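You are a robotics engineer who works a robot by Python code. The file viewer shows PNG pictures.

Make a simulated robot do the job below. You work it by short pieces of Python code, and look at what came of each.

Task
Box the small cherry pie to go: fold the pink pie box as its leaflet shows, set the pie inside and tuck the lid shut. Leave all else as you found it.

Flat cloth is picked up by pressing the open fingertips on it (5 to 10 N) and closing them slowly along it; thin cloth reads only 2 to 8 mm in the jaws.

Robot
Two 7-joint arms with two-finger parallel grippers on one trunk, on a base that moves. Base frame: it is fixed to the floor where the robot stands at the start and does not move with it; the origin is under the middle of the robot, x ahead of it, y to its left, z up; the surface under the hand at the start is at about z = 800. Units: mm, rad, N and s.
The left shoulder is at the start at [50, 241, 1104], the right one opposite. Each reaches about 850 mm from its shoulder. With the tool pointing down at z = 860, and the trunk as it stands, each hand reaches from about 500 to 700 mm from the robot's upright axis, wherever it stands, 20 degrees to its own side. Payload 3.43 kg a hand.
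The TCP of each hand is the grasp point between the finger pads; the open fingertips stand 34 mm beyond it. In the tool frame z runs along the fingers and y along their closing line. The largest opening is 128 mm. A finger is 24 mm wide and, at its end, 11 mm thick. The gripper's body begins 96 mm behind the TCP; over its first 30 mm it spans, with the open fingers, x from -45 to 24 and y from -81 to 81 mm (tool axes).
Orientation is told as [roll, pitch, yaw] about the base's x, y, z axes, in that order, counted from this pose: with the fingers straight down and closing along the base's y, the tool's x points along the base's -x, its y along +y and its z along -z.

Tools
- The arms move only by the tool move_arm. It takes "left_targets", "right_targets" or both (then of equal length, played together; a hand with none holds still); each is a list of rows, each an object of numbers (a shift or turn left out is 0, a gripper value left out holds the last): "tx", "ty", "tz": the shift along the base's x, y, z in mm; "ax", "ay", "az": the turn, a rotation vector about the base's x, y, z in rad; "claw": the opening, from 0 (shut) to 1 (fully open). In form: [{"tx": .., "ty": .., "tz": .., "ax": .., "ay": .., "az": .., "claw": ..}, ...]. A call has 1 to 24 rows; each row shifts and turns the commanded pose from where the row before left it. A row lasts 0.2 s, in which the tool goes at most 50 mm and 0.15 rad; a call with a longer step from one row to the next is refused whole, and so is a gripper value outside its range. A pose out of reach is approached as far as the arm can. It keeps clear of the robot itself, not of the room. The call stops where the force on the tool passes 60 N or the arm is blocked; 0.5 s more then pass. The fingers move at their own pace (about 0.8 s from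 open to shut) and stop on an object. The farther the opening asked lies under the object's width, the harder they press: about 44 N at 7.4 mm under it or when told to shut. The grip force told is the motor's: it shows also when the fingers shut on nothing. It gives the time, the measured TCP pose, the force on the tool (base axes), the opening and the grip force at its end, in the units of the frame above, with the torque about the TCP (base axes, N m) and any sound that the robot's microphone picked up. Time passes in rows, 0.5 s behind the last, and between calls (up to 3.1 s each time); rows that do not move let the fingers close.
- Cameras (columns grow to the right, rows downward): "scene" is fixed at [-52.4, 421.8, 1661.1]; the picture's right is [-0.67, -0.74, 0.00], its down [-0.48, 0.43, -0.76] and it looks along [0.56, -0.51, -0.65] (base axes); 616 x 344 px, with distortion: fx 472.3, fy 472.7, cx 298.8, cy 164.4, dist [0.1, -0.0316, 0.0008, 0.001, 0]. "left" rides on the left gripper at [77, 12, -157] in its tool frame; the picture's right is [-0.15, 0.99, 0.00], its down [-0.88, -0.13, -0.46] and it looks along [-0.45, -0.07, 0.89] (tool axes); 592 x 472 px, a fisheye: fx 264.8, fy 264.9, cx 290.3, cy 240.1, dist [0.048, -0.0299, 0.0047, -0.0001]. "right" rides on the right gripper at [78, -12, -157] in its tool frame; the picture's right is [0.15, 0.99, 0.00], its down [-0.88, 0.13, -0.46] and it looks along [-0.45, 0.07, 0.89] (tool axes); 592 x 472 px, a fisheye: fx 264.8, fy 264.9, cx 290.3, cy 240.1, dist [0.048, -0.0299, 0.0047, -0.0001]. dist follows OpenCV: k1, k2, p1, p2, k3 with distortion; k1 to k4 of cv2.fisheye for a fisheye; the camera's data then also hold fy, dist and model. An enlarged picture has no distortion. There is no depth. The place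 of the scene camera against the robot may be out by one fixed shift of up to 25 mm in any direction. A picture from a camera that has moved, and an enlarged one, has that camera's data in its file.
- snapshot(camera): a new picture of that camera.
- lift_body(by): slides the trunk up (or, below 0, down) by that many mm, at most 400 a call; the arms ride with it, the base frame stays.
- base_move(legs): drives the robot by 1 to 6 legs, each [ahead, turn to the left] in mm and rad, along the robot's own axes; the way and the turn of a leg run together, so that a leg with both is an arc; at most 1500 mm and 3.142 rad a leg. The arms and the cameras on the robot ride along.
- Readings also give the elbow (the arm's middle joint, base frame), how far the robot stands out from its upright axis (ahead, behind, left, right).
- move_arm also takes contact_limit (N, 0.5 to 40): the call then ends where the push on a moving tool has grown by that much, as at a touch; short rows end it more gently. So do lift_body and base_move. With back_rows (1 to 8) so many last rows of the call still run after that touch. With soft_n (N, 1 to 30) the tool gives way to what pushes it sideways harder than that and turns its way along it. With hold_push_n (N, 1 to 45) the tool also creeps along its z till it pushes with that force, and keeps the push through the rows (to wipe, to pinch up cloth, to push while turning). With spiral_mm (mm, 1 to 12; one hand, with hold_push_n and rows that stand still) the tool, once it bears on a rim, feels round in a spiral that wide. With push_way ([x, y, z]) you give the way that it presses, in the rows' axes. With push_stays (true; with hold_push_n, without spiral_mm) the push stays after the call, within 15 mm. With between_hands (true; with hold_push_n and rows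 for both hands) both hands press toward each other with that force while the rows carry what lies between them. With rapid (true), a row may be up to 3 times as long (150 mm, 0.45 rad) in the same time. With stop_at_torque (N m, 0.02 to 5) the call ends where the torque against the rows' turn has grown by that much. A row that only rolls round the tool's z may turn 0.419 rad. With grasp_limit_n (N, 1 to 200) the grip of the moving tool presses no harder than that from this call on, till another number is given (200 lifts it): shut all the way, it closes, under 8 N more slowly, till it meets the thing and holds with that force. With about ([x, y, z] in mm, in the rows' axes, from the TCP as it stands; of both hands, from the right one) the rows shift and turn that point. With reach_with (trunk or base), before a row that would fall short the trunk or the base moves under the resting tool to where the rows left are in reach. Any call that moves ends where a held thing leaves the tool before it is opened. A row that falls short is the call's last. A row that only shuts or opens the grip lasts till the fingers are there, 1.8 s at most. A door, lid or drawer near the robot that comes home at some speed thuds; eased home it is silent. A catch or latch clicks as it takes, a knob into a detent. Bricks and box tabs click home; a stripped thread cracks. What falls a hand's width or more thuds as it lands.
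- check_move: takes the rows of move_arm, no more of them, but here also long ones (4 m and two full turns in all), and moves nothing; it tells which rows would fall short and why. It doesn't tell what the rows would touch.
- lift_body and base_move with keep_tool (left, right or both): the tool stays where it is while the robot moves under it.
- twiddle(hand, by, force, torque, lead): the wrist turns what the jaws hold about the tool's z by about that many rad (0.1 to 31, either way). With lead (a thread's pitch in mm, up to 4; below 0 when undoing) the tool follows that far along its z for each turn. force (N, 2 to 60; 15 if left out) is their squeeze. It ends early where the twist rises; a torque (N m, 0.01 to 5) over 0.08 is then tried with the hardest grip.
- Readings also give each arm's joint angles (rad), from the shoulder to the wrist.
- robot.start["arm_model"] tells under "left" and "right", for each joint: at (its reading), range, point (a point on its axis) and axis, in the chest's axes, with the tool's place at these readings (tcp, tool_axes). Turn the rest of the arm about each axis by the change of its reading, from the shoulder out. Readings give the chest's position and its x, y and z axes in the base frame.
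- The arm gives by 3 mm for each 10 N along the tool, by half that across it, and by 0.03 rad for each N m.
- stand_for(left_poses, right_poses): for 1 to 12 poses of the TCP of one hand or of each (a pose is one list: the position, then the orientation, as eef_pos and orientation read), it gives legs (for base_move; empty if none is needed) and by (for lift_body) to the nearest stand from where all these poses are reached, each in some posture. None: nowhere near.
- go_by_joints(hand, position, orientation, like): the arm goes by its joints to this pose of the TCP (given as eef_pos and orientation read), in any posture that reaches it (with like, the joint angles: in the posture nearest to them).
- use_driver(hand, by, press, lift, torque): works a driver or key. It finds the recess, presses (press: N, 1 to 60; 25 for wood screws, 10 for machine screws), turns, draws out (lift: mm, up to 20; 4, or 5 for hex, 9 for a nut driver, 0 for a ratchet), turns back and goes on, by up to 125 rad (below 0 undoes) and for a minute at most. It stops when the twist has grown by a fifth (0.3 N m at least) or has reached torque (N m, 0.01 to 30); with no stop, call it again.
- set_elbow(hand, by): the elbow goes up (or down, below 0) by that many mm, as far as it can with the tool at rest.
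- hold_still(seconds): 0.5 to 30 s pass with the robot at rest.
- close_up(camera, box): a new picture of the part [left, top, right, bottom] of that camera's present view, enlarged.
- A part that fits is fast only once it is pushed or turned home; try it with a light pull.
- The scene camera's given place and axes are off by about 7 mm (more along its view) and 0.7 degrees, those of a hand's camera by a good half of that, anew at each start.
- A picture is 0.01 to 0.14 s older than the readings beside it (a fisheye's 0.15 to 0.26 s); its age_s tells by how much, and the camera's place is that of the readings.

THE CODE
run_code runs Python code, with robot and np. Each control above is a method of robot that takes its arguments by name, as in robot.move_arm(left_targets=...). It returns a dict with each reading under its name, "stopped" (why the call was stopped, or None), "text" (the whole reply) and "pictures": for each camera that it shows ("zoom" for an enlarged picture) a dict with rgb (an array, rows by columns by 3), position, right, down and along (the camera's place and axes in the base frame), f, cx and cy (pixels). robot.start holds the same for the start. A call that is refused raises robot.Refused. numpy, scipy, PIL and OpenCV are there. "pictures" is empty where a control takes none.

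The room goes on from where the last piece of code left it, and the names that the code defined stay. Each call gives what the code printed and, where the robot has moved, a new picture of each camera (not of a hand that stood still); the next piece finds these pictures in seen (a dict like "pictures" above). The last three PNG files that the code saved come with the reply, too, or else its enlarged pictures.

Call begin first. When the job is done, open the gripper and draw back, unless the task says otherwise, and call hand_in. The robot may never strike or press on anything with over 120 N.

Request:
begin()

```text
The code runs in /workdir/runs/start0.
t: 0.0
left_eef_pos: [440.4, -18.8, 985.2]
left_orientation: [-0.001, 0.0, 0.001]
left_ft_force: [-0.7, 0.4, 0.6]
left_ft_torque: [-0.01, 0.02, 0.0]
left_gripper_width: 128.0
left_grasp_force: 0.1
left_joint angles: [1.709, 0.127, -1.372, 1.45, 1.684, -1.799, 1.349]
left_elbow: [356.8, 259.5, 1150.1]
right_eef_pos: [422.4, -361.2, 950.9]
right_orientation: [0.001, 0.001, -0.001]
right_ft_force: [-0.3, -0.3, 0.3]
right_ft_torque: [-0.01, -0.01, -0.07]
right_gripper_width: 127.8
right_grasp_force: 0.1
right_joint angles: [-0.532, 2.183, 0.476, 1.845, 2.046, -1.311, 0.513]
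right_elbow: [157.2, -491.7, 1255.3]
trunk travel left (down, up): [-275.0, 126.0]
robot x, y, heading: [-2.6, 1.0, 0.002]
stands out: [485.0, 280.0, 322.0, 563.0]
chest position: [-0.4, -0.1, 1104.4]
chest axes: [[1.0, 0.0, 0.0], [0.0, 1.0, 0.0], [0.0, 0.0, 1.0]]
at 0 s; pictures: scene, right, left
```

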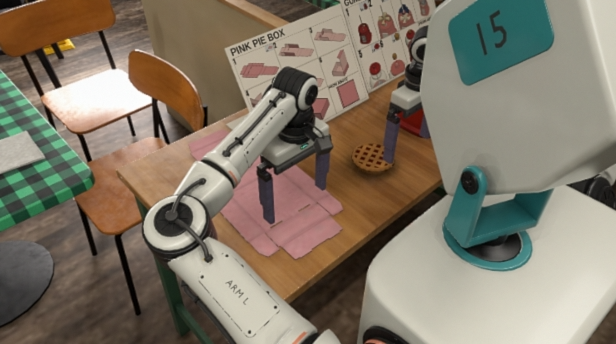

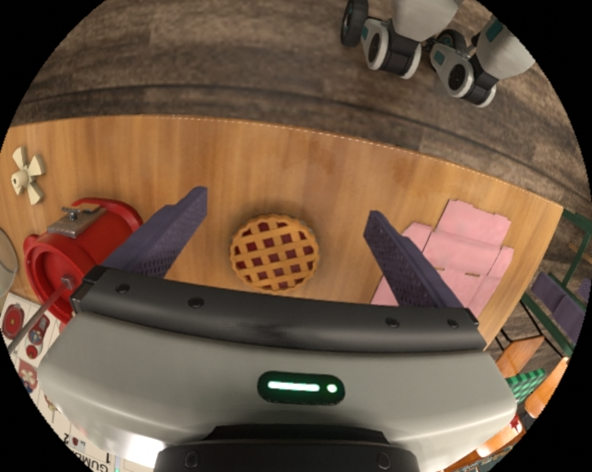

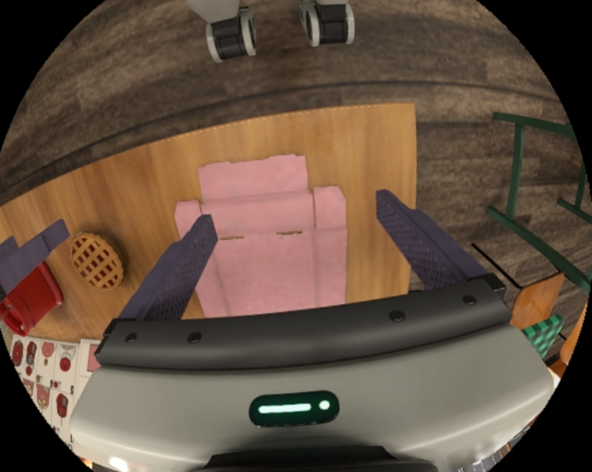

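```python
print(robot.start.keys())
for k,v in robot.start['pictures'].items():
    print(k,{a:(b if a!='rgb' else b.shape) for a,b in v.items()})
print(robot.start['arm_model'])
r=robot.close_up(camera='scene',box=[215,0,385,130])
print(r['text'])
```

```text
dict_keys(['stopped', 'text', 't', 'left_eef_pos', 'left_orientation', 'left_ft_force', 'left_ft_torque', 'left_gripper_width', 'left_grasp_force', 'left_joint angles', 'left_elbow', 'right_eef_pos', 'right_orientation', 'right_ft_force', 'right_ft_torque', 'right_gripper_width', 'right_grasp_force', 'right_joint angles', 'right_elbow', 'trunk travel left (down, up)', 'robot x, y, heading', 'stands out', 'chest position', 'chest axes', 'pictures', 'arm_model'])
scene {'position': array([ -52.4,  421.8, 1661.1]), 'right': array([-0.6731, -0.7395,  0.    ]), 'down': array([-0.4779,  0.435 , -0.7631]), 'along': array([ 0.5643, -0.5137, -0.6463]), 'f': 472.3, 'cx': 298.8, 'cy': 164.4, 'fy': 472.7, 'dist': array([ 0.1   , -0.0316,  0.0008,  0.001 ,  0.    ]), 'model': 'radial', 'age_s': 0.022, 'rgb': (344, 616, 3)}
right {'position': array([ 345.8, -371.8, 1107.3]), 'right': array([-0.1479,  0.989 ,  0.0011]), 'down': array([0.881 , 0.1313, 0.4545]), 'along': array([ 0.4494,  0.0682, -0.8907]), 'f': 264.8, 'cx': 290.3, 'cy': 240.1, 'fy': 264.9, 'dist': array([ 0.048 , -0.0299,  0.0047, -0.0001]), 'model': 'fisheye', 'age_s': 0.177, 'rgb': (472, 592, 3)}
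left {'position': array([ 363.1,   -9.3, 1141.3]), 'right': array([1.440e-01, 9.895e-01, 7.000e-04]), 'down': array([ 0.881 , -0.1286,  0.4552]), 'along': array([ 0.4505, -0.0649, -0.8905]), 'f': 264.8, 'cx': 290.3, 'cy': 240.1, 'fy': 264.9, 'dist': array([ 0.048 , -0.0299,  0.0047, -0.0001]), 'model': 'fisheye', 'age_s': 0.19, 'rgb': (472, 592, 3)}
{'left': {'at': [1.7092, 0.12828, -1.37253, 1.4495, 1.68442, -1.80013, 1.34949], 'range': [[-1.15192, 2.96706], [-0.40143, 2.56563], [-2.56563, 2.56563], [0.03491, 2.51327], [-2.86234, 2.86234], [-2.00713, 2.00713], [-3.00197, 3.00197]], 'point': [[50.0, 176.7, 0.0], [50.0, 241.1, 0.0], [141.4, 253.0, 12.7], [356.5, 261.4, 46.7], [396.4, 175.1, 70.7], [440.3, -18.7, 117.1], [440.2, -18.7, 62.1]], 'axis': [[0.0, -1.0, 0.0], [-0.138, 0.0, 0.9904], [-0.9823, -0.1279, -0.1368], [0.1602, -0.1953, -0.9676], [-0.2151, 0.9498, -0.2273], [-0.9753, -0.2208, 0.0003], [0.0003, 0.0, 1.0]], 'slides': [False, False, False, False, False, False, False], 'tcp': [440.2, -18.7, -118.9], 'tool_axes': [[-1.0, -0.0014, 0.0003], [-0.0014, 1.0, 0.0], [-0.0003, 0.0, -1.0]]}, 'right': {'at': [-0.53145, 2.18271, 0.4763, 1.84481, 2.04605, -1.31161, 0.51348], 'range': [[-1.15192, 2.96706], [-0.40143, 2.56563], [-2.56563, 2.56563], [0.03491, 2.51327], [-2.86234, 2.86234], [-2.00713, 2.00713], [-3.00197, 3.00197]], 'point': [[50.0, -176.8, 0.0], [50.0, -241.2, 0.0], [77.1, -317.3, 46.0], [159.4, -489.6, 151.0], [251.0, -458.4, 135.2], [422.7, -361.5, 82.9], [422.7, -361.5, 27.9]], 'axis': [[0.0, -1.0, 0.0], [-0.862, 0.0, 0.5068], [0.2911, -0.8186, 0.4951], [-0.0265, 0.5105, 0.8595], [0.8419, 0.475, -0.2562], [0.4914, -0.8709, 0.0], [0.0001, 0.0001, -1.0]], 'slides': [False, False, False, False, False, False, False], 'tcp': [422.7, -361.5, -153.1], 'tool_axes':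 [[-1.0, -0.0002, -0.0001], [-0.0002, 1.0, 0.0001], [0.0001, 0.0001, -1.0]]}}
2.70 times; it has an f, cx and cy of its own
at 0 s; pictures: 002_zoom.png
```

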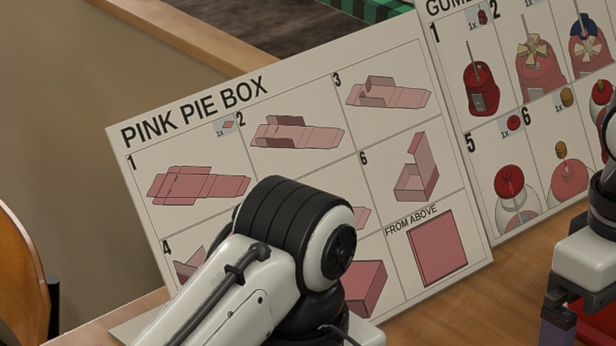

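```python
import cv2, pickle
from scipy.spatial.transform import Rotation as Rot
from PIL import Image
np.set_printoptions(precision=3,suppress=True,linewidth=160)
R0=np.array([[-1,0,0],[0,1,0],[0,0,-1.]])
def ori2R(o): return Rot.from_euler('xyz',o).as_matrix()@R0
def R2ori(R): return Rot.from_matrix(R@R0.T).as_euler('xyz')
def ray(p,uv):
    uv=np.array(uv,float).reshape(-1,1,2)
    K=np.array([[p['f'],0,p['cx']],[0,p.get('fy',p['f']),p['cy']],[0,0,1.]])
    m=p.get('model')
    if m=='fisheye':
        xd=(uv[:,0,0]-K[0,2])/K[0,0]; yd=(uv[:,0,1]-K[1,2])/K[1,1]
        td=np.hypot(xd,yd); k=p['dist']; t=td.copy()
        for i in range(30):
            t=td/(1+k[0]*t**2+k[1]*t**4+k[2]*t**6+k[3]*t**8)
        s=np.sin(t)/np.maximum(td,1e-9)
        c=np.c_[xd*s,yd*s,np.cos(t)]
    else:
        d=p.get('dist'); d=np.zeros(5) if d is None else np.array(d,float)
        n=cv2.undistortPoints(uv,K,d)[:,0]
        c=np.c_[n,np.ones(len(n))]
    M=np.array([p['right'],p['down'],p['along']])
    w=c@M
    return w/np.linalg.norm(w,axis=1,keepdims=True)
def onz(p,uv,z):
    d=ray(p,uv); o=np.array(p['position'])
    return o+d*((z-o[2])/d[:,2])[:,None]
def proj(p,X):
    X=np.array(X,float).reshape(-1,3)
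    M=np.array([p['right'],p['down'],p['along']])
    c=(X-np.array(p['position']))@M.T
    fy=p.get('fy',p['f'])
    if p.get('model')=='fisheye':
        r=np.hypot(c[:,0],c[:,1]); t=np.arctan2(r,c[:,2]); k=p['dist']
        td=t*(1+k[0]*t**2+k[1]*t**4+k[2]*t**6+k[3]*t**8)
        return np.c_[p['cx']+p['f']*td*c[:,0]/np.maximum(r,1e-9),p['cy']+fy*td*c[:,1]/np.maximum(r,1e-9)]
    K=np.array([[p['f'],0,p['cx']],[0,fy,p['cy']],[0,0,1.]])
    d=p.get('dist'); d=np.zeros(5) if d is None else np.array(d,float)
    return cv2.projectPoints(c,np.zeros(3),np.zeros(3),K,d)[0][:,0]
def tri(obs):
    A=np.zeros((3,3));b=np.zeros(3);L=[]
    for p,uv in obs:
        d=ray(p,uv)[0];o=np.array(p['position']);P=np.eye(3)-np.outer(d,d);A+=P;b+=P@o;L.append((P,o))
    X=np.linalg.solve(A,b)
    return X,[round(float(np.linalg.norm(P@(X-o))),1) for P,o in L]
S=dict(robot.start)
def upd(r):
    for k,v in r.items():
        if k!='pictures': S[k]=v
    return r
def pos(h): return np.array(S[h+'_eef_pos'],float)
def Rm(h): return ori2R(S[h+'_orientation'])
def rep(r,hs=('left','right')):
    print('t',r.get('t'),'stopped:',r['stopped'])
    for h in hs:
        if h+'_eef_pos' in r: print(' ',h,np.array(r[h+'_eef_pos']),np.array(r[h+'_orientation']),'F',r[h+'_ft_force'],'T',r[h+'_ft_torque'],'w',r[h+'_gripper_width'],'g',r[h+'_grasp_force'])
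    known=('t:','left_','right_','trunk travel','robot x','stands out','chest','at ')
    for l in r['text'].split('\n'):
        if l.strip() and not l.startswith(known): print('   >',l)
r=upd(robot.move_arm(left_targets=[{'tx':-5,'ty':45,'tz':12}]*8))
print(r['text'])
```

```text
t: 2.2
left_eef_pos: [400.3, 341.0, 1080.8]
left_orientation: [-0.003, 0.0, 0.0]
left_ft_force: [-0.1, -0.7, 0.4]
left_ft_torque: [0.01, 0.01, -0.03]
left_gripper_width: 128.0
left_grasp_force: 0.0
left_joint angles: [2.157, 1.098, -1.621, 1.751, 1.939, -1.977, 0.724]
left_elbow: [182.7, 509.8, 1189.9]
right_eef_pos: [422.4, -361.3, 950.9]
right_orientation: [0.001, 0.001, -0.001]
right_ft_force: [0.4, 0.9, -0.1]
right_ft_torque: [0.04, 0.0, 0.01]
right_gripper_width: 127.8
right_grasp_force: 0.0
right_joint angles: [-0.532, 2.182, 0.476, 1.845, 2.046, -1.311, 0.513]
right_elbow: [157.2, -491.7, 1255.3]
left joints allow a turn about the tool's z of: [3.665, -2.269]
trunk travel left (down, up): [-275.0, 126.0]
robot x, y, heading: [-2.6, 1.0, 0.002]
stands out: [469.0, 280.0, 571.0, 564.0]
chest position: [-0.4, -0.2, 1104.7]
chest axes: [[1.0, 0.0, 0.0], [0.0, 1.0, 0.0001], [0.0, -0.0001, 1.0]]
at 2 s; pictures: scene, left
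```

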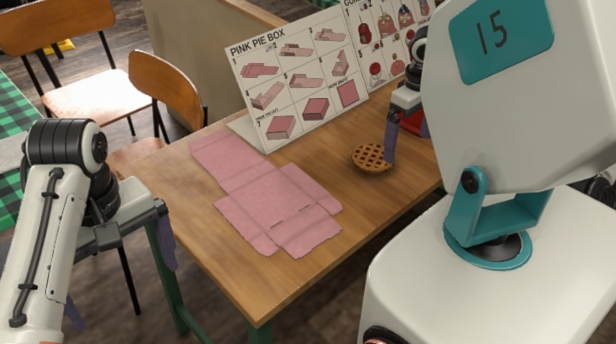

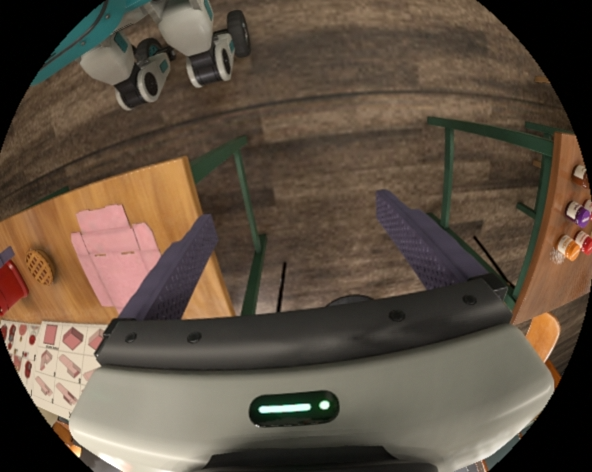

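```python
def zoom(cam,box,name=None,scale=1):
    r=robot.close_up(camera=cam,box=[int(b) for b in box]); p=r['pictures']['zoom']
    if name:
        im=Image.fromarray(p['rgb'])
        if scale!=1: im=im.resize((int(im.width*scale),int(im.height*scale)),Image.LANCZOS)
        im.save(name)
    return p
z1=zoom('scene',[225,20,350,90],'a.png',2)
z2=zoom('scene',[240,75,370,155],'b.png',2)
z3=zoom('scene',[160,120,380,265],'c.png',2)
```

```text
at 2 s; pictures: a.png, b.png, c.png
```

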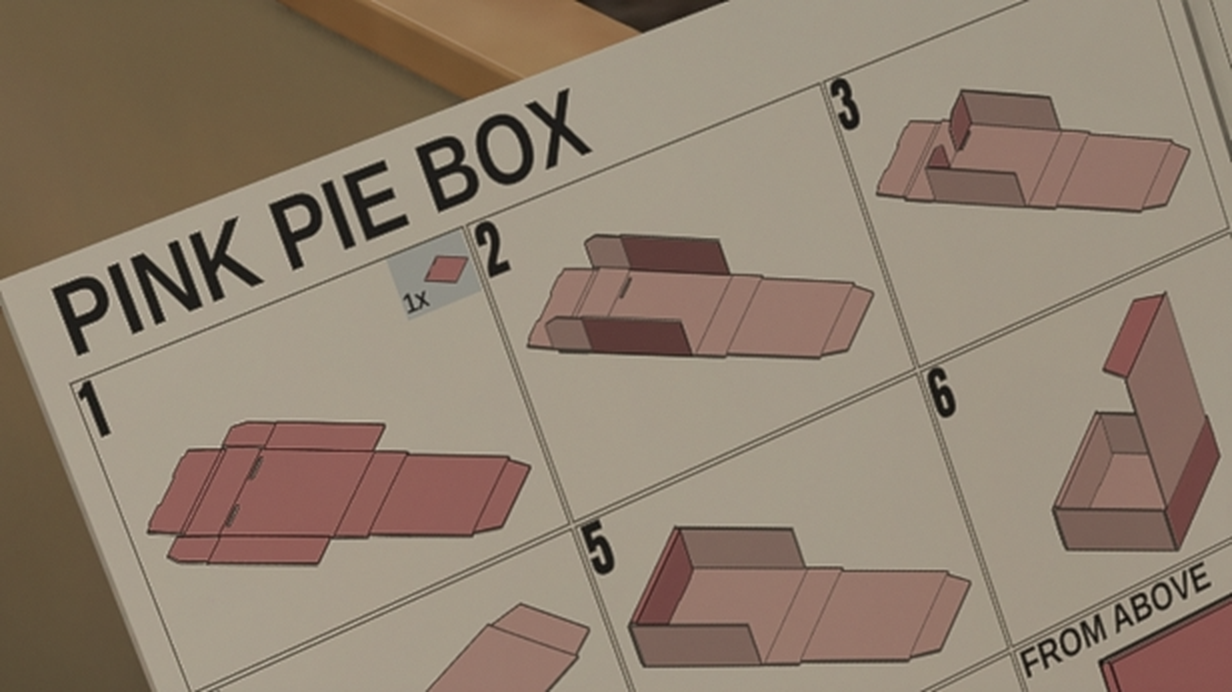

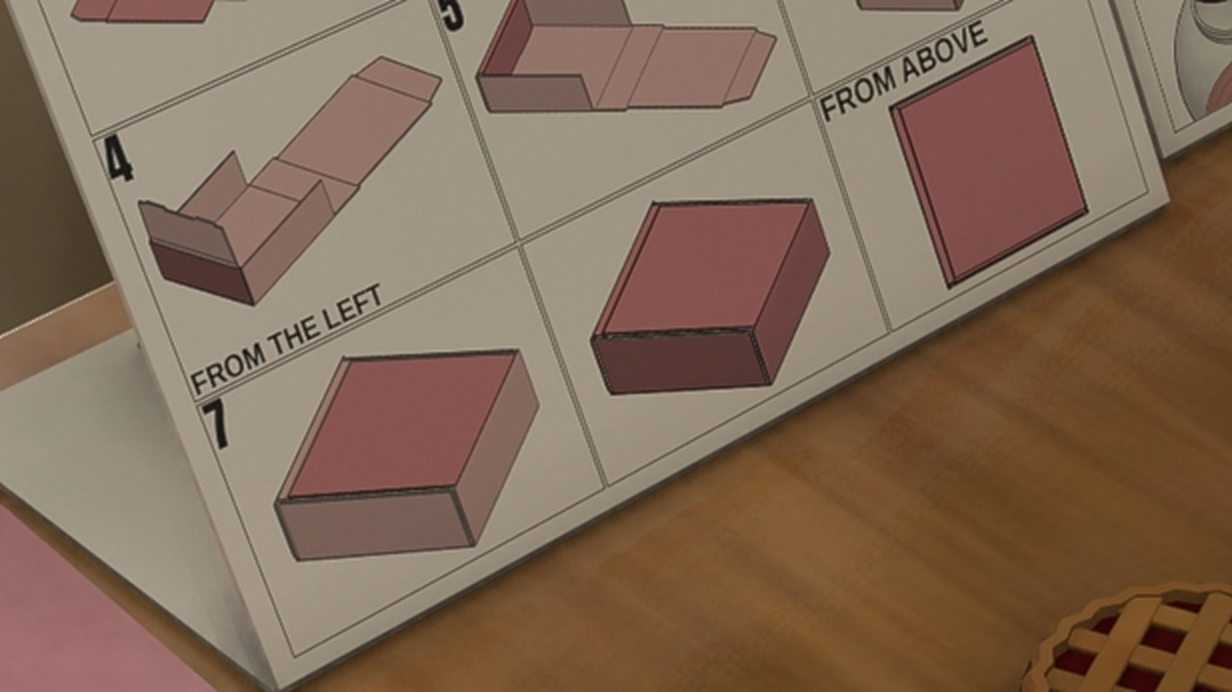

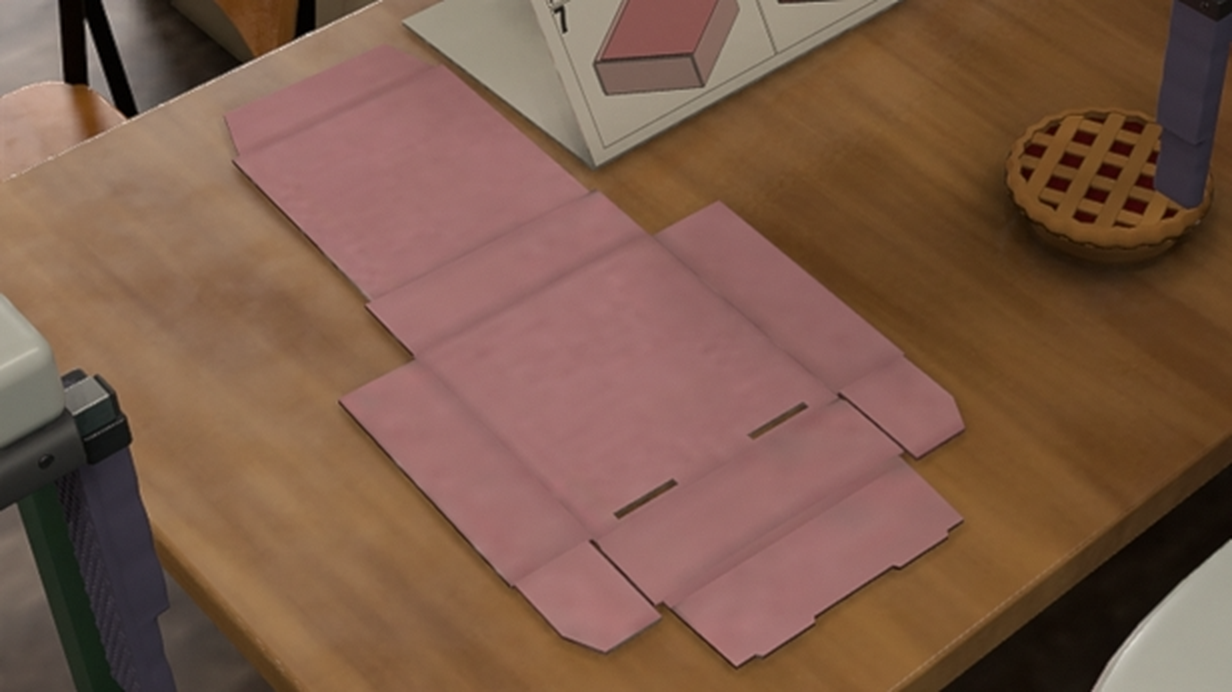

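```python
z=zoom('scene',[272,35,332,69],'a.png',2)
z=zoom('scene',[305,20,365,84],'b.png',2)
z=zoom('scene',[245,70,335,120],'c.png',2)
```

```text
at 2 s; pictures: a.png, b.png, c.png
```

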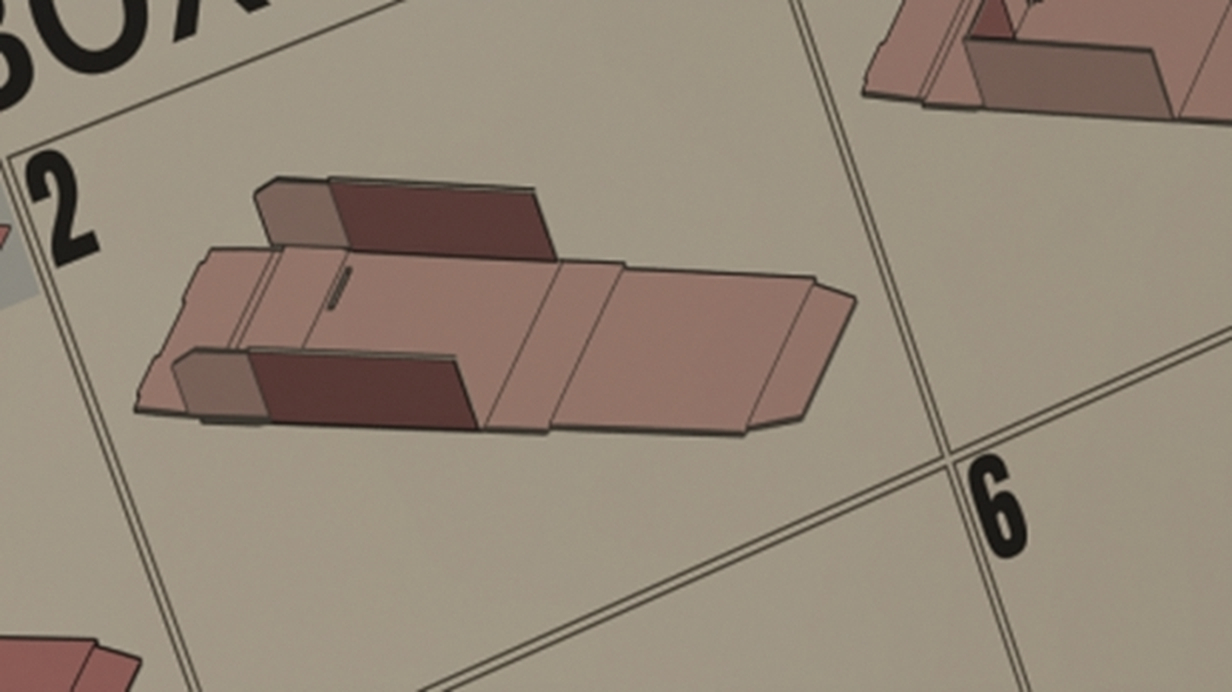

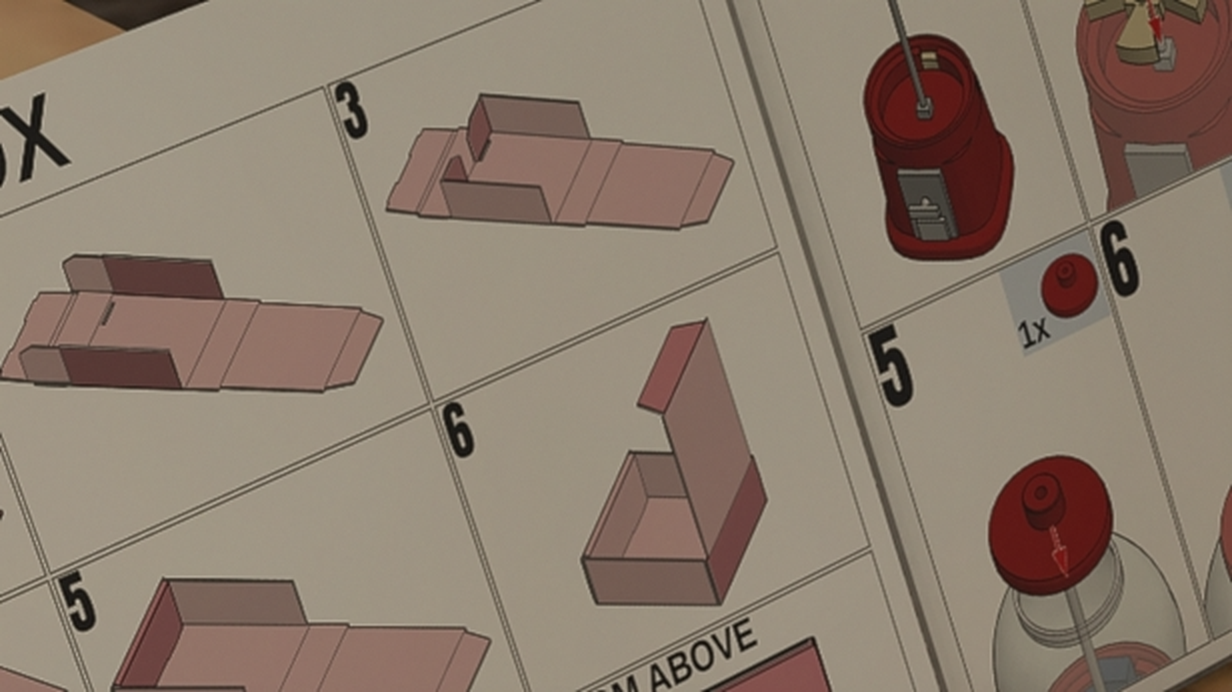

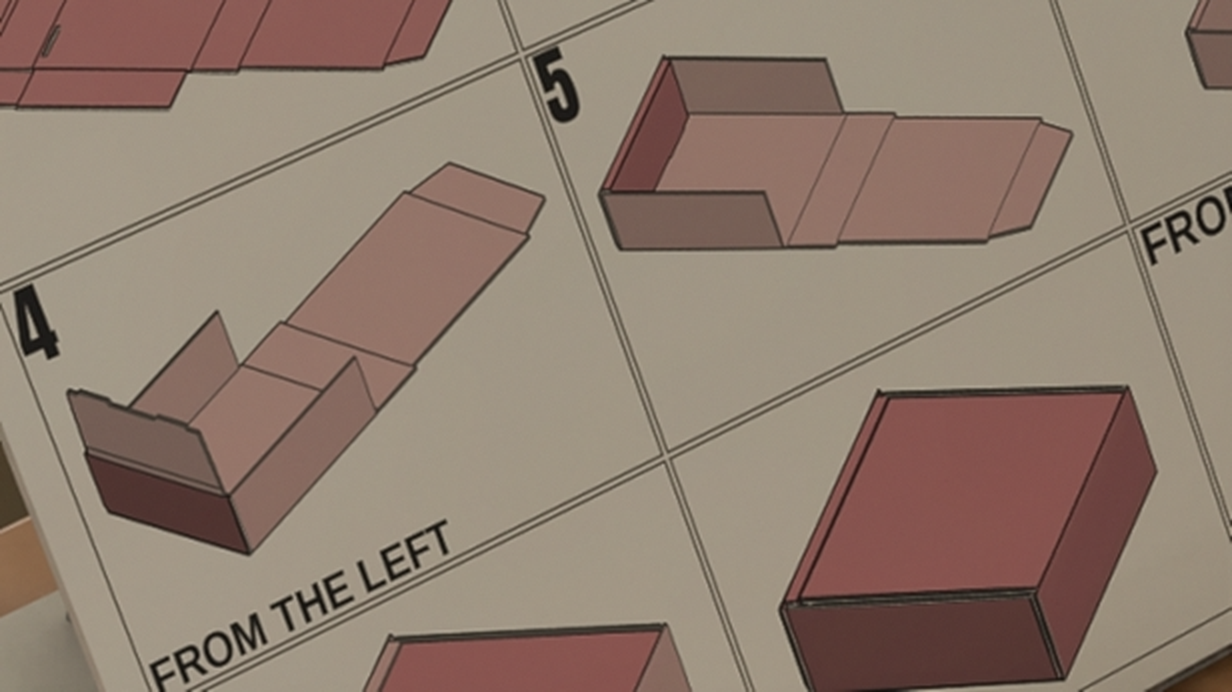

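```python
pts={'baseFL':(591,540),'baseFR':(838,394),'baseBR':(653,235),'baseBL':(415,359),'sideL_B':(340,402),'sideL_F':(512,586),'earL_in':(660,614),'earL_out':(560,634),
'sideR_B':(720,202),'sideR_F':(904,355),'earR_in':(917,458),'frontL':(658,604),'frontR':(902,452),'innerL':(737,666),'innerR':(963,520),'backL':(366,304),'backR':(598,191),'lidL':(233,161),'lidR':(443,66),'tuckL':(225,116),'tuckR':(384,45),'pie':(1110,180),'leafcorner':(597,167),'leafback':(403,20)}
for k,v in pts.items(): print(k,onz(z3,np.array(v)/2,801)[0])
def goto(h,P,R=None,claw=None,step=40,rstep=0.12,n=None,**kw):
    return gotos({h:(P,R,claw)},step=step,rstep=rstep,n=n,**kw)
CMD={h:[pos(h),Rm(h)] for h in('left','right')}
def mkrows(h,P,R,claw,n,P0=None,Rs=None):
    P0=pos(h) if P0 is None else P0; Rs=Rm(h) if Rs is None else Rs
    d=(np.array(P,float)-P0)/n if P is not None else np.zeros(3)
    a=Rot.from_matrix(R@Rs.T).as_rotvec()/n if R is not None else np.zeros(3)
    row={'tx':d[0],'ty':d[1],'tz':d[2],'ax':a[0],'ay':a[1],'az':a[2]}
    row={k:float(v) for k,v in row.items()}
    if claw is not None: row['claw']=float(claw)
    return [dict(row) for i in range(n)]
def gotos(T,step=40,rstep=0.12,n=None,**kw):
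    N=1
    for h,(P,R,c) in T.items():
        if P is not None: N=max(N,int(np.ceil(np.linalg.norm(np.array(P)-pos(h))/step)))
        if R is not None: N=max(N,int(np.ceil(Rot.from_matrix(R@Rm(h).T).magnitude()/rstep)))
    if n: N=max(N,n)
    rows={h:mkrows(h,P,R,c,N) for h,(P,R,c) in T.items()}
    for i in range(0,N,24):
        r=upd(robot.move_arm(**{h+'_targets':v[i:i+24] for h,v in rows.items()},**kw))
        if r['stopped']: break
    return r
r=goto('left',[560,-10,1010],ori2R([0,0.0,0]))
rep(r)
```

```text
baseFL [565.278 -31.117 801.   ]
baseFR [ 556.45  -194.499  801.   ]
baseBR [ 722.506 -205.688  801.   ]
baseBL [731.056 -42.735 801.   ]
sideL_B [731.079   6.329 801.   ]
sideL_F [568.216  16.481 801.   ]
earL_in [505.907 -25.828 801.   ]
earL_out [528.924  17.754 801.   ]
sideR_B [ 718.591 -254.215  801.   ]
sideR_F [ 553.872 -242.063  801.   ]
earR_in [ 494.9   -192.203  801.   ]
frontL [511.305 -29.162 801.   ]
frontR [ 503.181 -189.484  801.   ]
innerL [457.291 -32.315 801.   ]
innerR [ 449.036 -178.688  801.   ]
backL [785.648 -48.534 801.   ]
backR [ 774.888 -207.446  801.   ]
lidL [944.888 -62.713 801.   ]
lidR [ 937.336 -213.503  801.   ]
tuckL [986.088 -83.097 801.   ]
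tuckR [ 981.156 -198.942  801.   ]
pie [ 577.207 -439.887  801.   ]
leafcorner [ 792.768 -221.325  801.   ]
leafback [ 995.552 -224.167  801.   ]
t 4.8 stopped: None
  left [ 559.9   -9.8 1007.4] [-0.001  0.002  0.001] F [1.3, -0.5, -0.2] T [0.03, 0.0, -0.04] w 128.0 g 0.0
  right [ 422.5 -361.   951. ] [ 0.001  0.001 -0.001] F [0.0, 0.0, -0.1] T [-0.01, -0.01, -0.02] w 127.8 g 0.1
   > left joints allow a turn about the tool's z of: [3.84, -2.269]
at 5 s; pictures: scene, left
```

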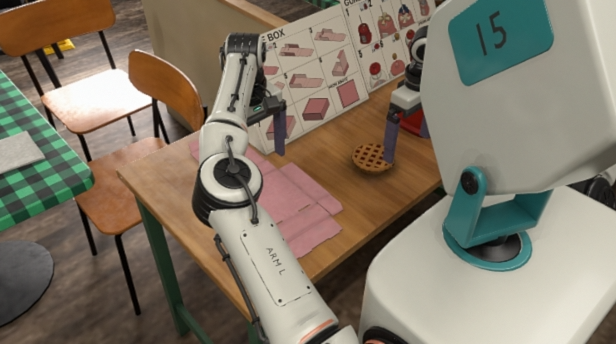

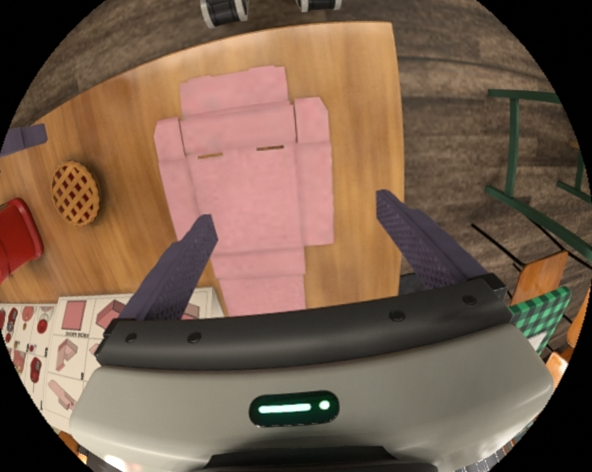

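```python
def ortho(p,xr,yr,z,res=0.5,grid=20,name=None):
    # image: up=+x, left=+y
    xs=np.arange(xr[1],xr[0],-res); ys=np.arange(yr[1],yr[0],-res)
    Y,X=np.meshgrid(ys,xs)
    uv=proj(p,np.c_[X.ravel(),Y.ravel(),np.full(X.size,z)]).astype(np.float32)
    im=cv2.remap(np.ascontiguousarray(p['rgb']),uv[:,0].reshape(X.shape),uv[:,1].reshape(X.shape),cv2.INTER_CUBIC)
    if grid:
        ov=im.copy()
        for x in range(int(np.ceil(xr[0]/grid))*grid,int(xr[1]),grid):
            v=int(round((xr[1]-x)/res)); cv2.line(ov,(0,v),(im.shape[1],v),(0,255,255),1)
        for y in range(int(np.ceil(yr[0]/grid))*grid,int(yr[1]),grid):
            u=int(round((yr[1]-y)/res)); cv2.line(ov,(u,0),(u,im.shape[0]),(0,255,255),1)
        im=cv2.addWeighted(im,0.8,ov,0.2,0)
        for x in range(int(np.ceil(xr[0]/grid))*grid,int(xr[1]),grid):
            v=int(round((xr[1]-x)/res)); cv2.putText(im,str(x),(2,v+4),0,0.4,(255,255,255),1)
        for y in range(int(np.ceil(yr[0]/grid))*grid,int(yr[1]),grid):
            u=int(round((yr[1]-y)/res)); cv2.putText(im,str(y),(u-12,12),0,0.35,(255,255,255),1)
    if name: Image.fromarray(im).save(name)
    return im
zl1=zoom('left',[130,50,400,265],'a.png',2)
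ortho(zl1,[400,820],[-300,100],801,0.45,name='b.png')
print(zl1['position'],zl1['rgb'].shape)
```

```text
[ 483.    -0.  1165.1] (592, 592, 3)
at 5 s; pictures: a.png, b.png
```

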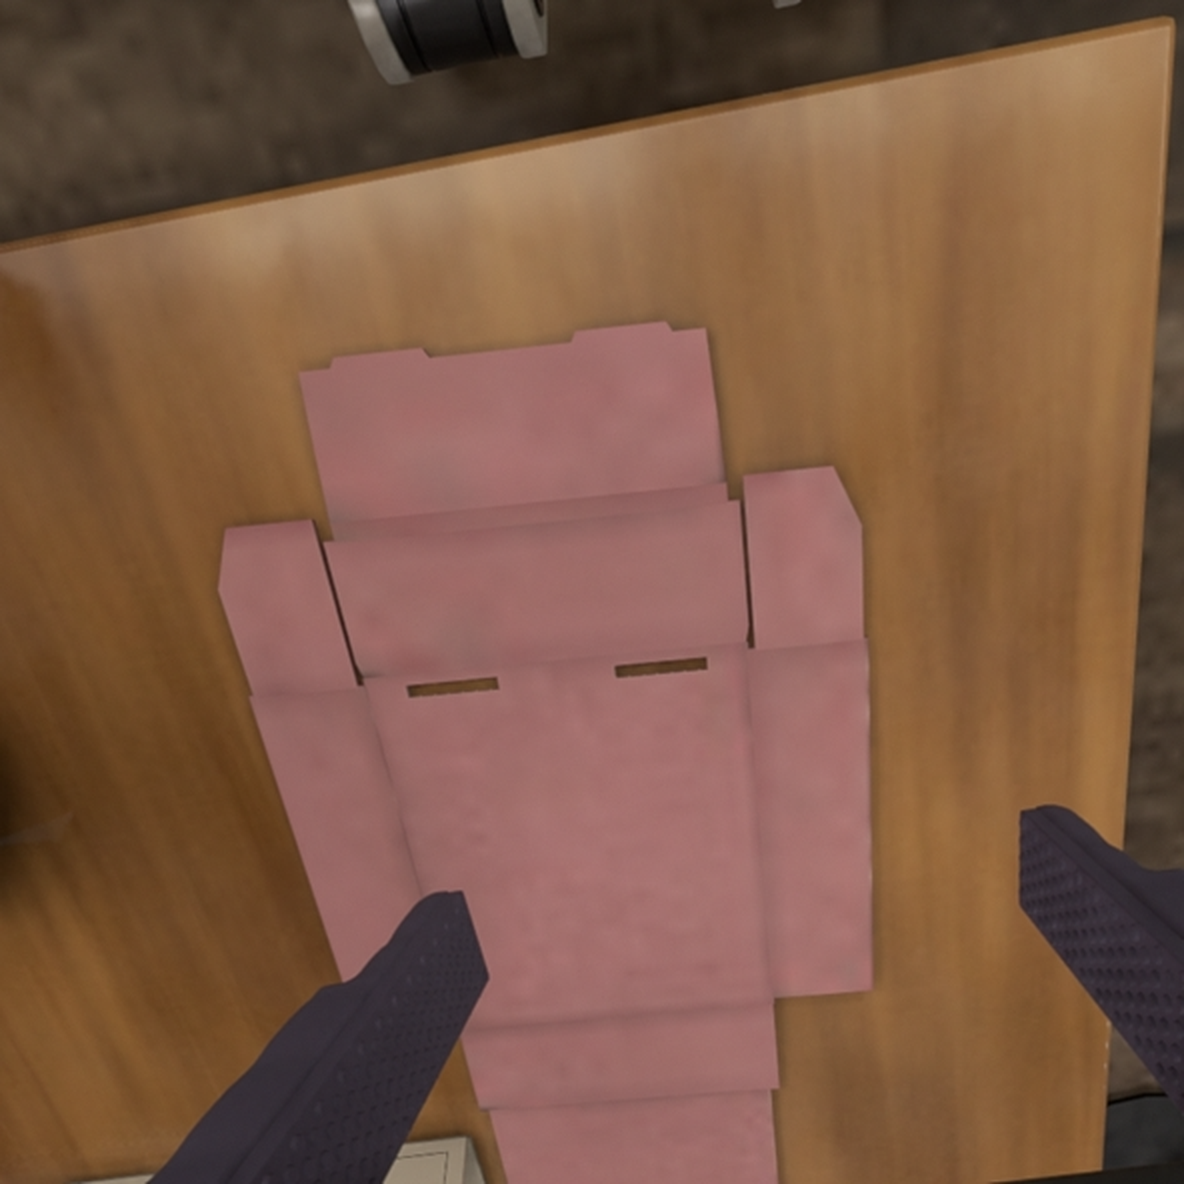

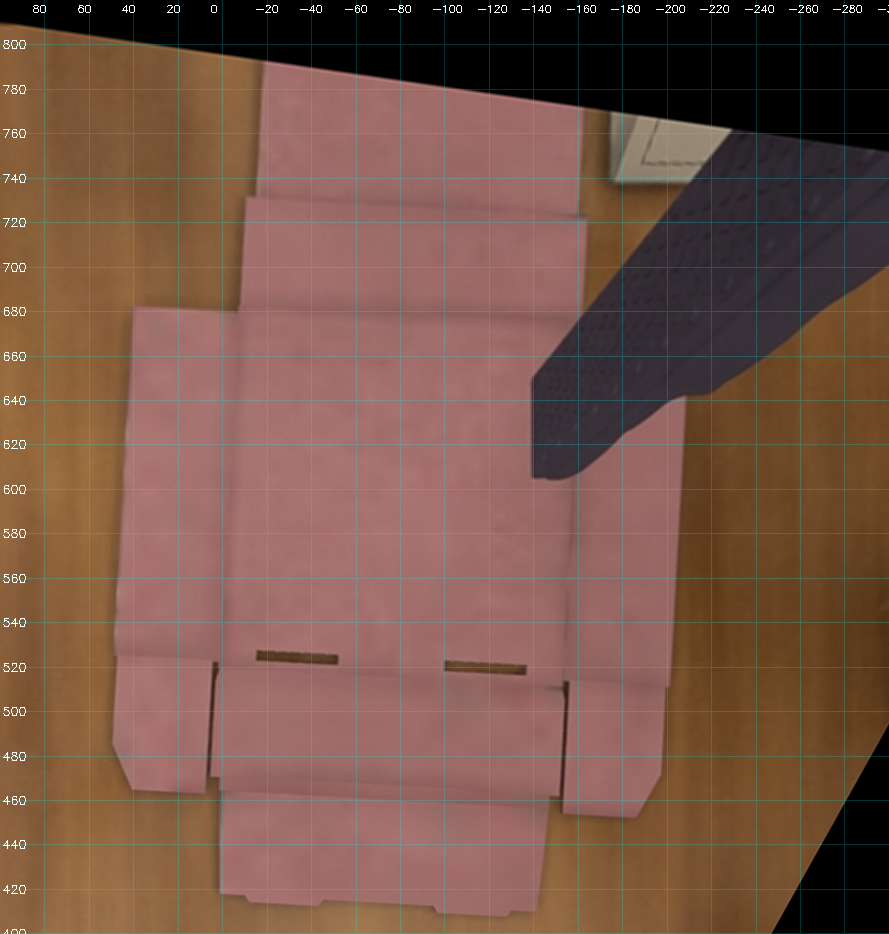

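```python
views=[zl1]
r=gotos({'left':([560,85,880],ori2R([0,0,0]),0),'right':([470,-280,900],ori2R([0,0,0]),0)})
rep(r)
zl2=zoom('left',[0,90,330,350],'a.png',2)
zr2=zoom('right',[260,90,590,350],'b.png',2)
views+=[zl2,zr2]
```

```text
t 6.2 stopped: None
  left [559.   84.7 882. ] [ 0.006 -0.002 -0.001] F [1.2, 0.3, 0.5] T [-0.02, -0.01, -0.02] w 0.0 g 34.0
  right [ 469.9 -280.8  899.7] [-0.003 -0.003  0.   ] F [-0.7, -0.4, -0.5] T [0.01, -0.03, -0.01] w 0.0 g 31.9
   > left joints allow a turn about the tool's z of: [3.84, -2.094]
   > right joints allow a turn about the tool's z of: [2.443, -3.665]
at 6 s; pictures: scene, right, left, a.png, b.png
```

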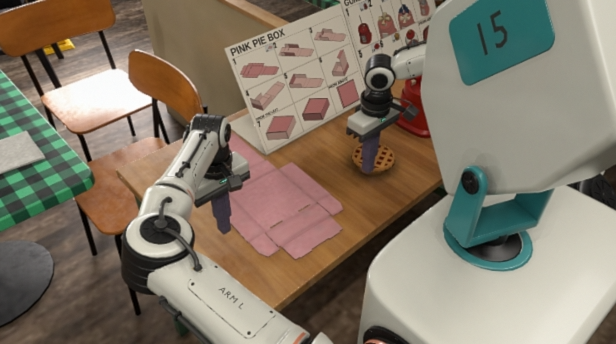

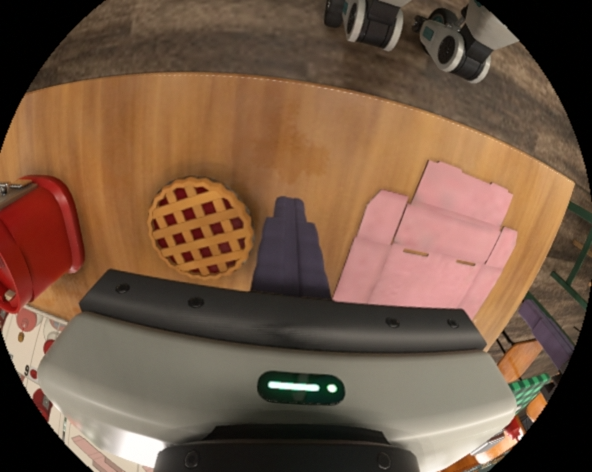

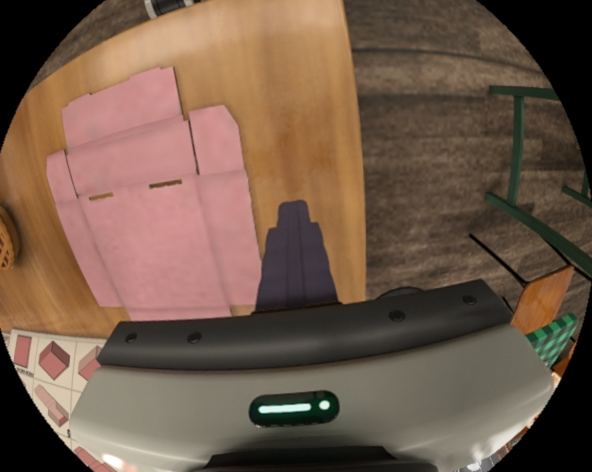

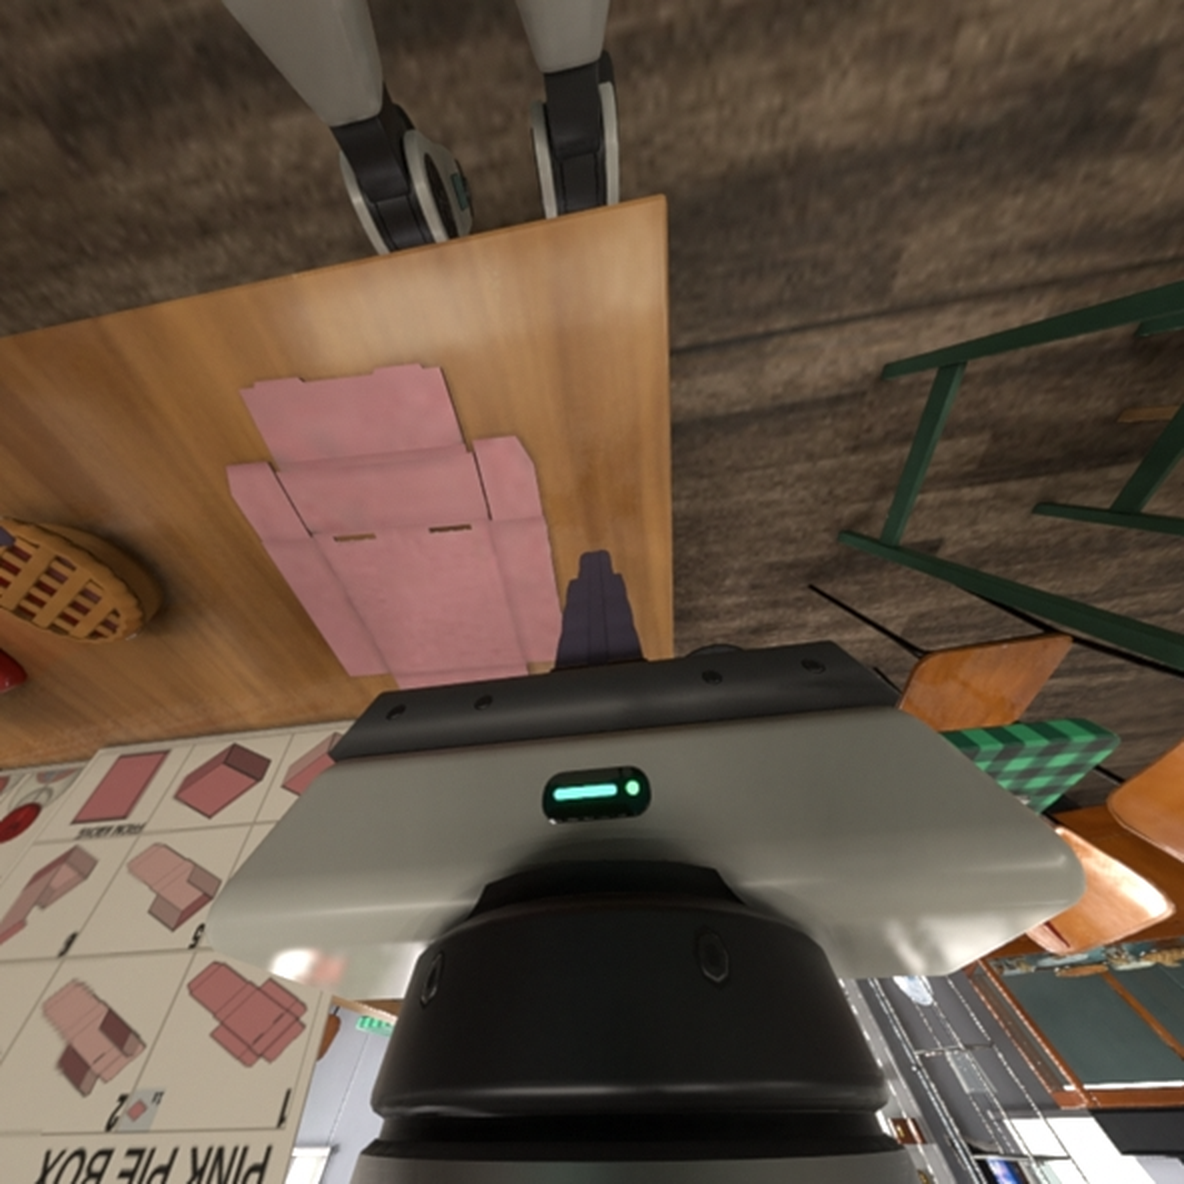

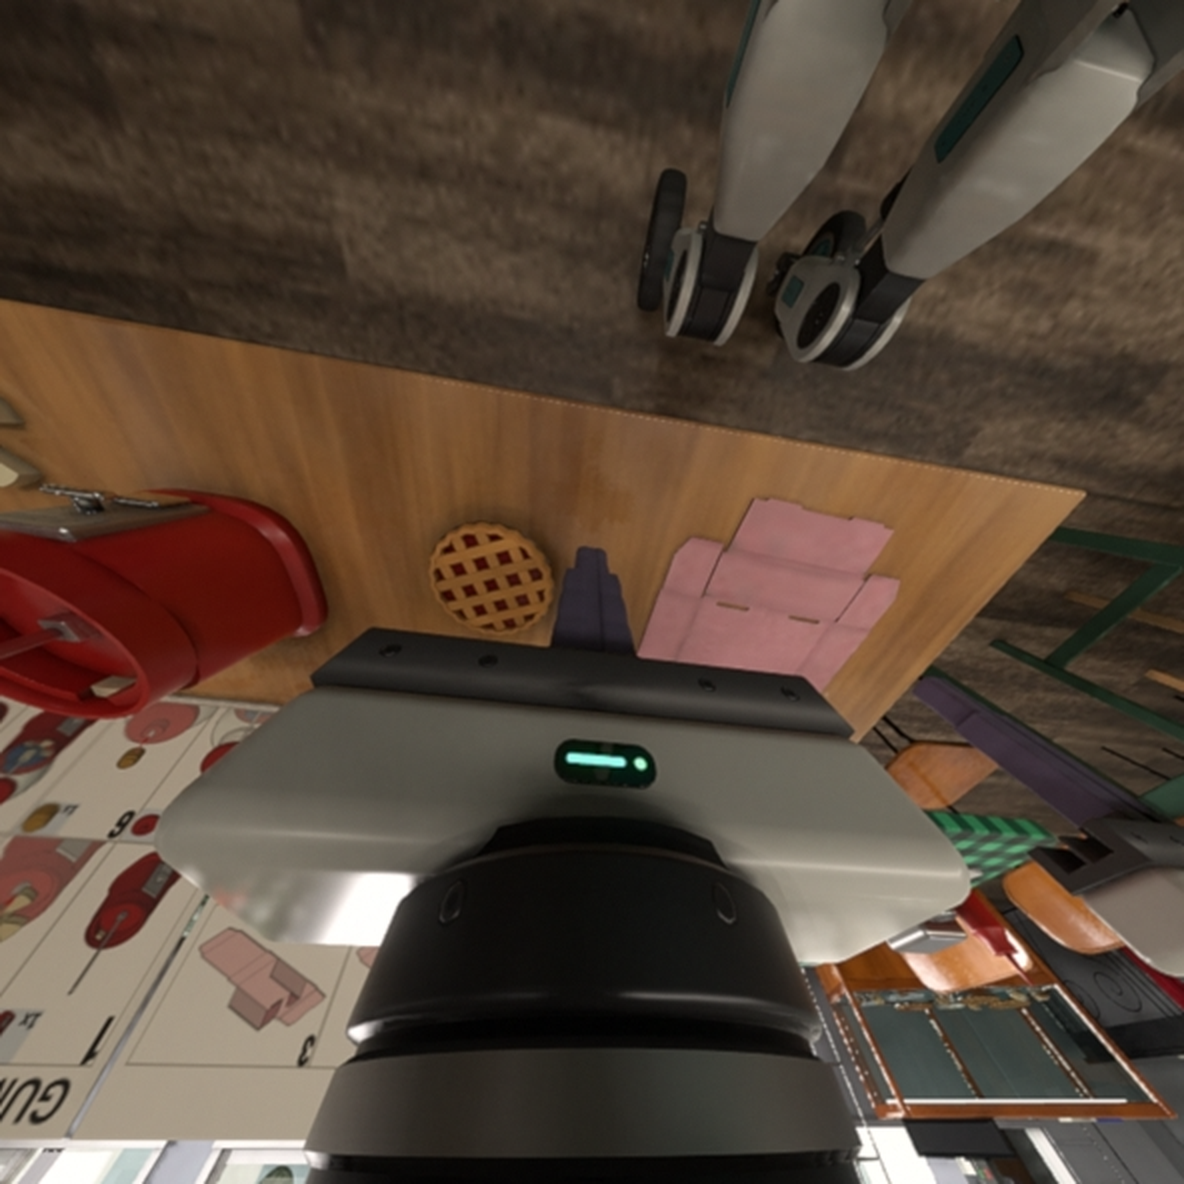

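```python
print({k:v for k,v in zr2.items() if k!='rgb'})
for h in ('left','right'):
    r=goto(h,np.r_[pos(h)[:2],865])
    r=upd(robot.move_arm(**{h+'_targets':[{'tz':-2}]*24},contact_limit=3))
    rep(r,[h])
    r=upd(robot.hold_still(seconds=0.5)); rep(r,[h])
```

```text
{'position': array([ 392.4, -291.1, 1057.1]), 'right': array([-0.146,  0.989, -0.004]), 'down': array([0.879, 0.132, 0.459]), 'along': array([ 0.454,  0.063, -0.889]), 'f': 138.0, 'cx': 295.8, 'cy': 295.8, 'age_s': 0.164}
t 10.8 stopped: stopped in row 18 (left hand): the force on the tool changed by as much as was asked; the commanded pose now lies on the row's line, as far along as the tool got
  left [561.3  85.2 834.3] [ 0.004 -0.002 -0.001] F [-0.5, 1.2, 1.3] T [-0.02, 0.0, -0.01] w 0.0 g 34.2
   > left joints allow a turn about the tool's z of: [3.84, -2.094]
   > stopped in row 18 (left hand): the force on the tool changed by as much as was asked; the commanded pose now lies on the row's line, as far along as the tool got
t 11.3 stopped: None
  left [561.3  85.2 834.3] [ 0.004 -0.002 -0.001] F [0.6, -1.0, 0.3] T [0.01, 0.02, 0.0] w 0.0 g 34.3
t 16.1 stopped: stopped in row 18 (right hand): the force on the tool changed by as much as was asked; the commanded pose now lies on the row's line, as far along as the tool got
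  right [ 468. -281.  834.] [-0.003 -0.003  0.   ] F [1.2, -0.8, -0.1] T [0.03, 0.0, 0.02] w 0.0 g 31.3
   > right joints allow a turn about the tool's z of: [2.269, -3.665]
   > stopped in row 18 (right hand): the force on the tool changed by as much as was asked; the commanded pose now lies on the row's line, as far along as the tool got
t 16.6 stopped: None
  right [ 467.9 -280.9  834. ] [-0.003 -0.003  0.   ] F [-0.5, 0.0, 0.8] T [0.01, 0.0, 0.0] w 0.0 g 32.0
at 17 s; pictures: scene, right, left
```

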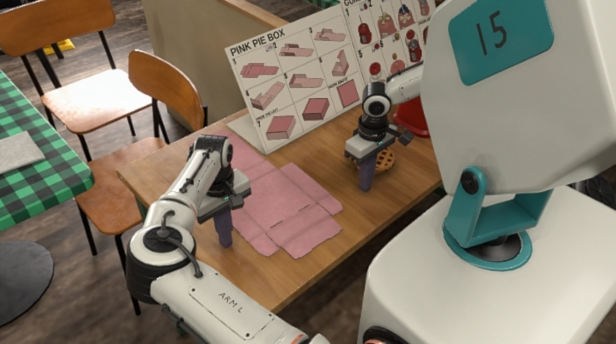

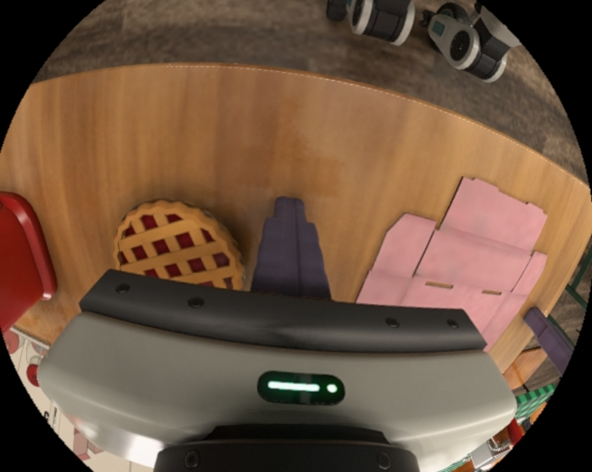

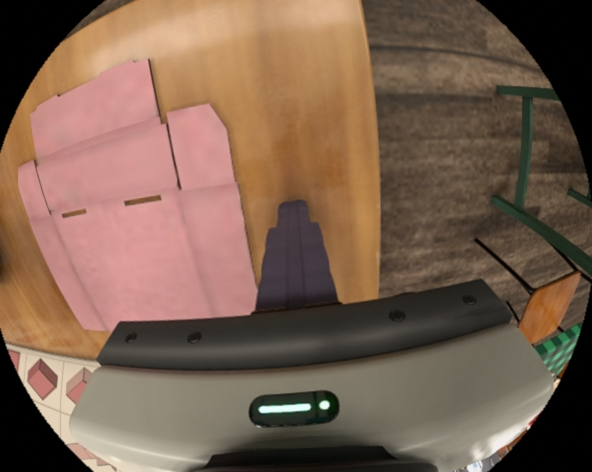

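```python
pl=seen['left'];pr=seen['right']
zl3=zoom('left',[110,50,290,230]); zr3=zoom('right',[370,160,560,340])
print(zl3['f'],zl3['cx'],zl3['cy'],zl3['along'],pl['along'])
a=ortho(zl3,[400,640],[-220,70],801.5,0.3,name='a.png')
b=ortho(zr3,[400,640],[-220,70],801.5,0.3,name='b.png')
zs=zoom('scene',[200,170,300,250],'c.png',2)
```

```text
583.6 587.7 614.2 [ 0.454 -0.062 -0.889] [ 0.454 -0.062 -0.889]
at 17 s; pictures: a.png, b.png, c.png
```

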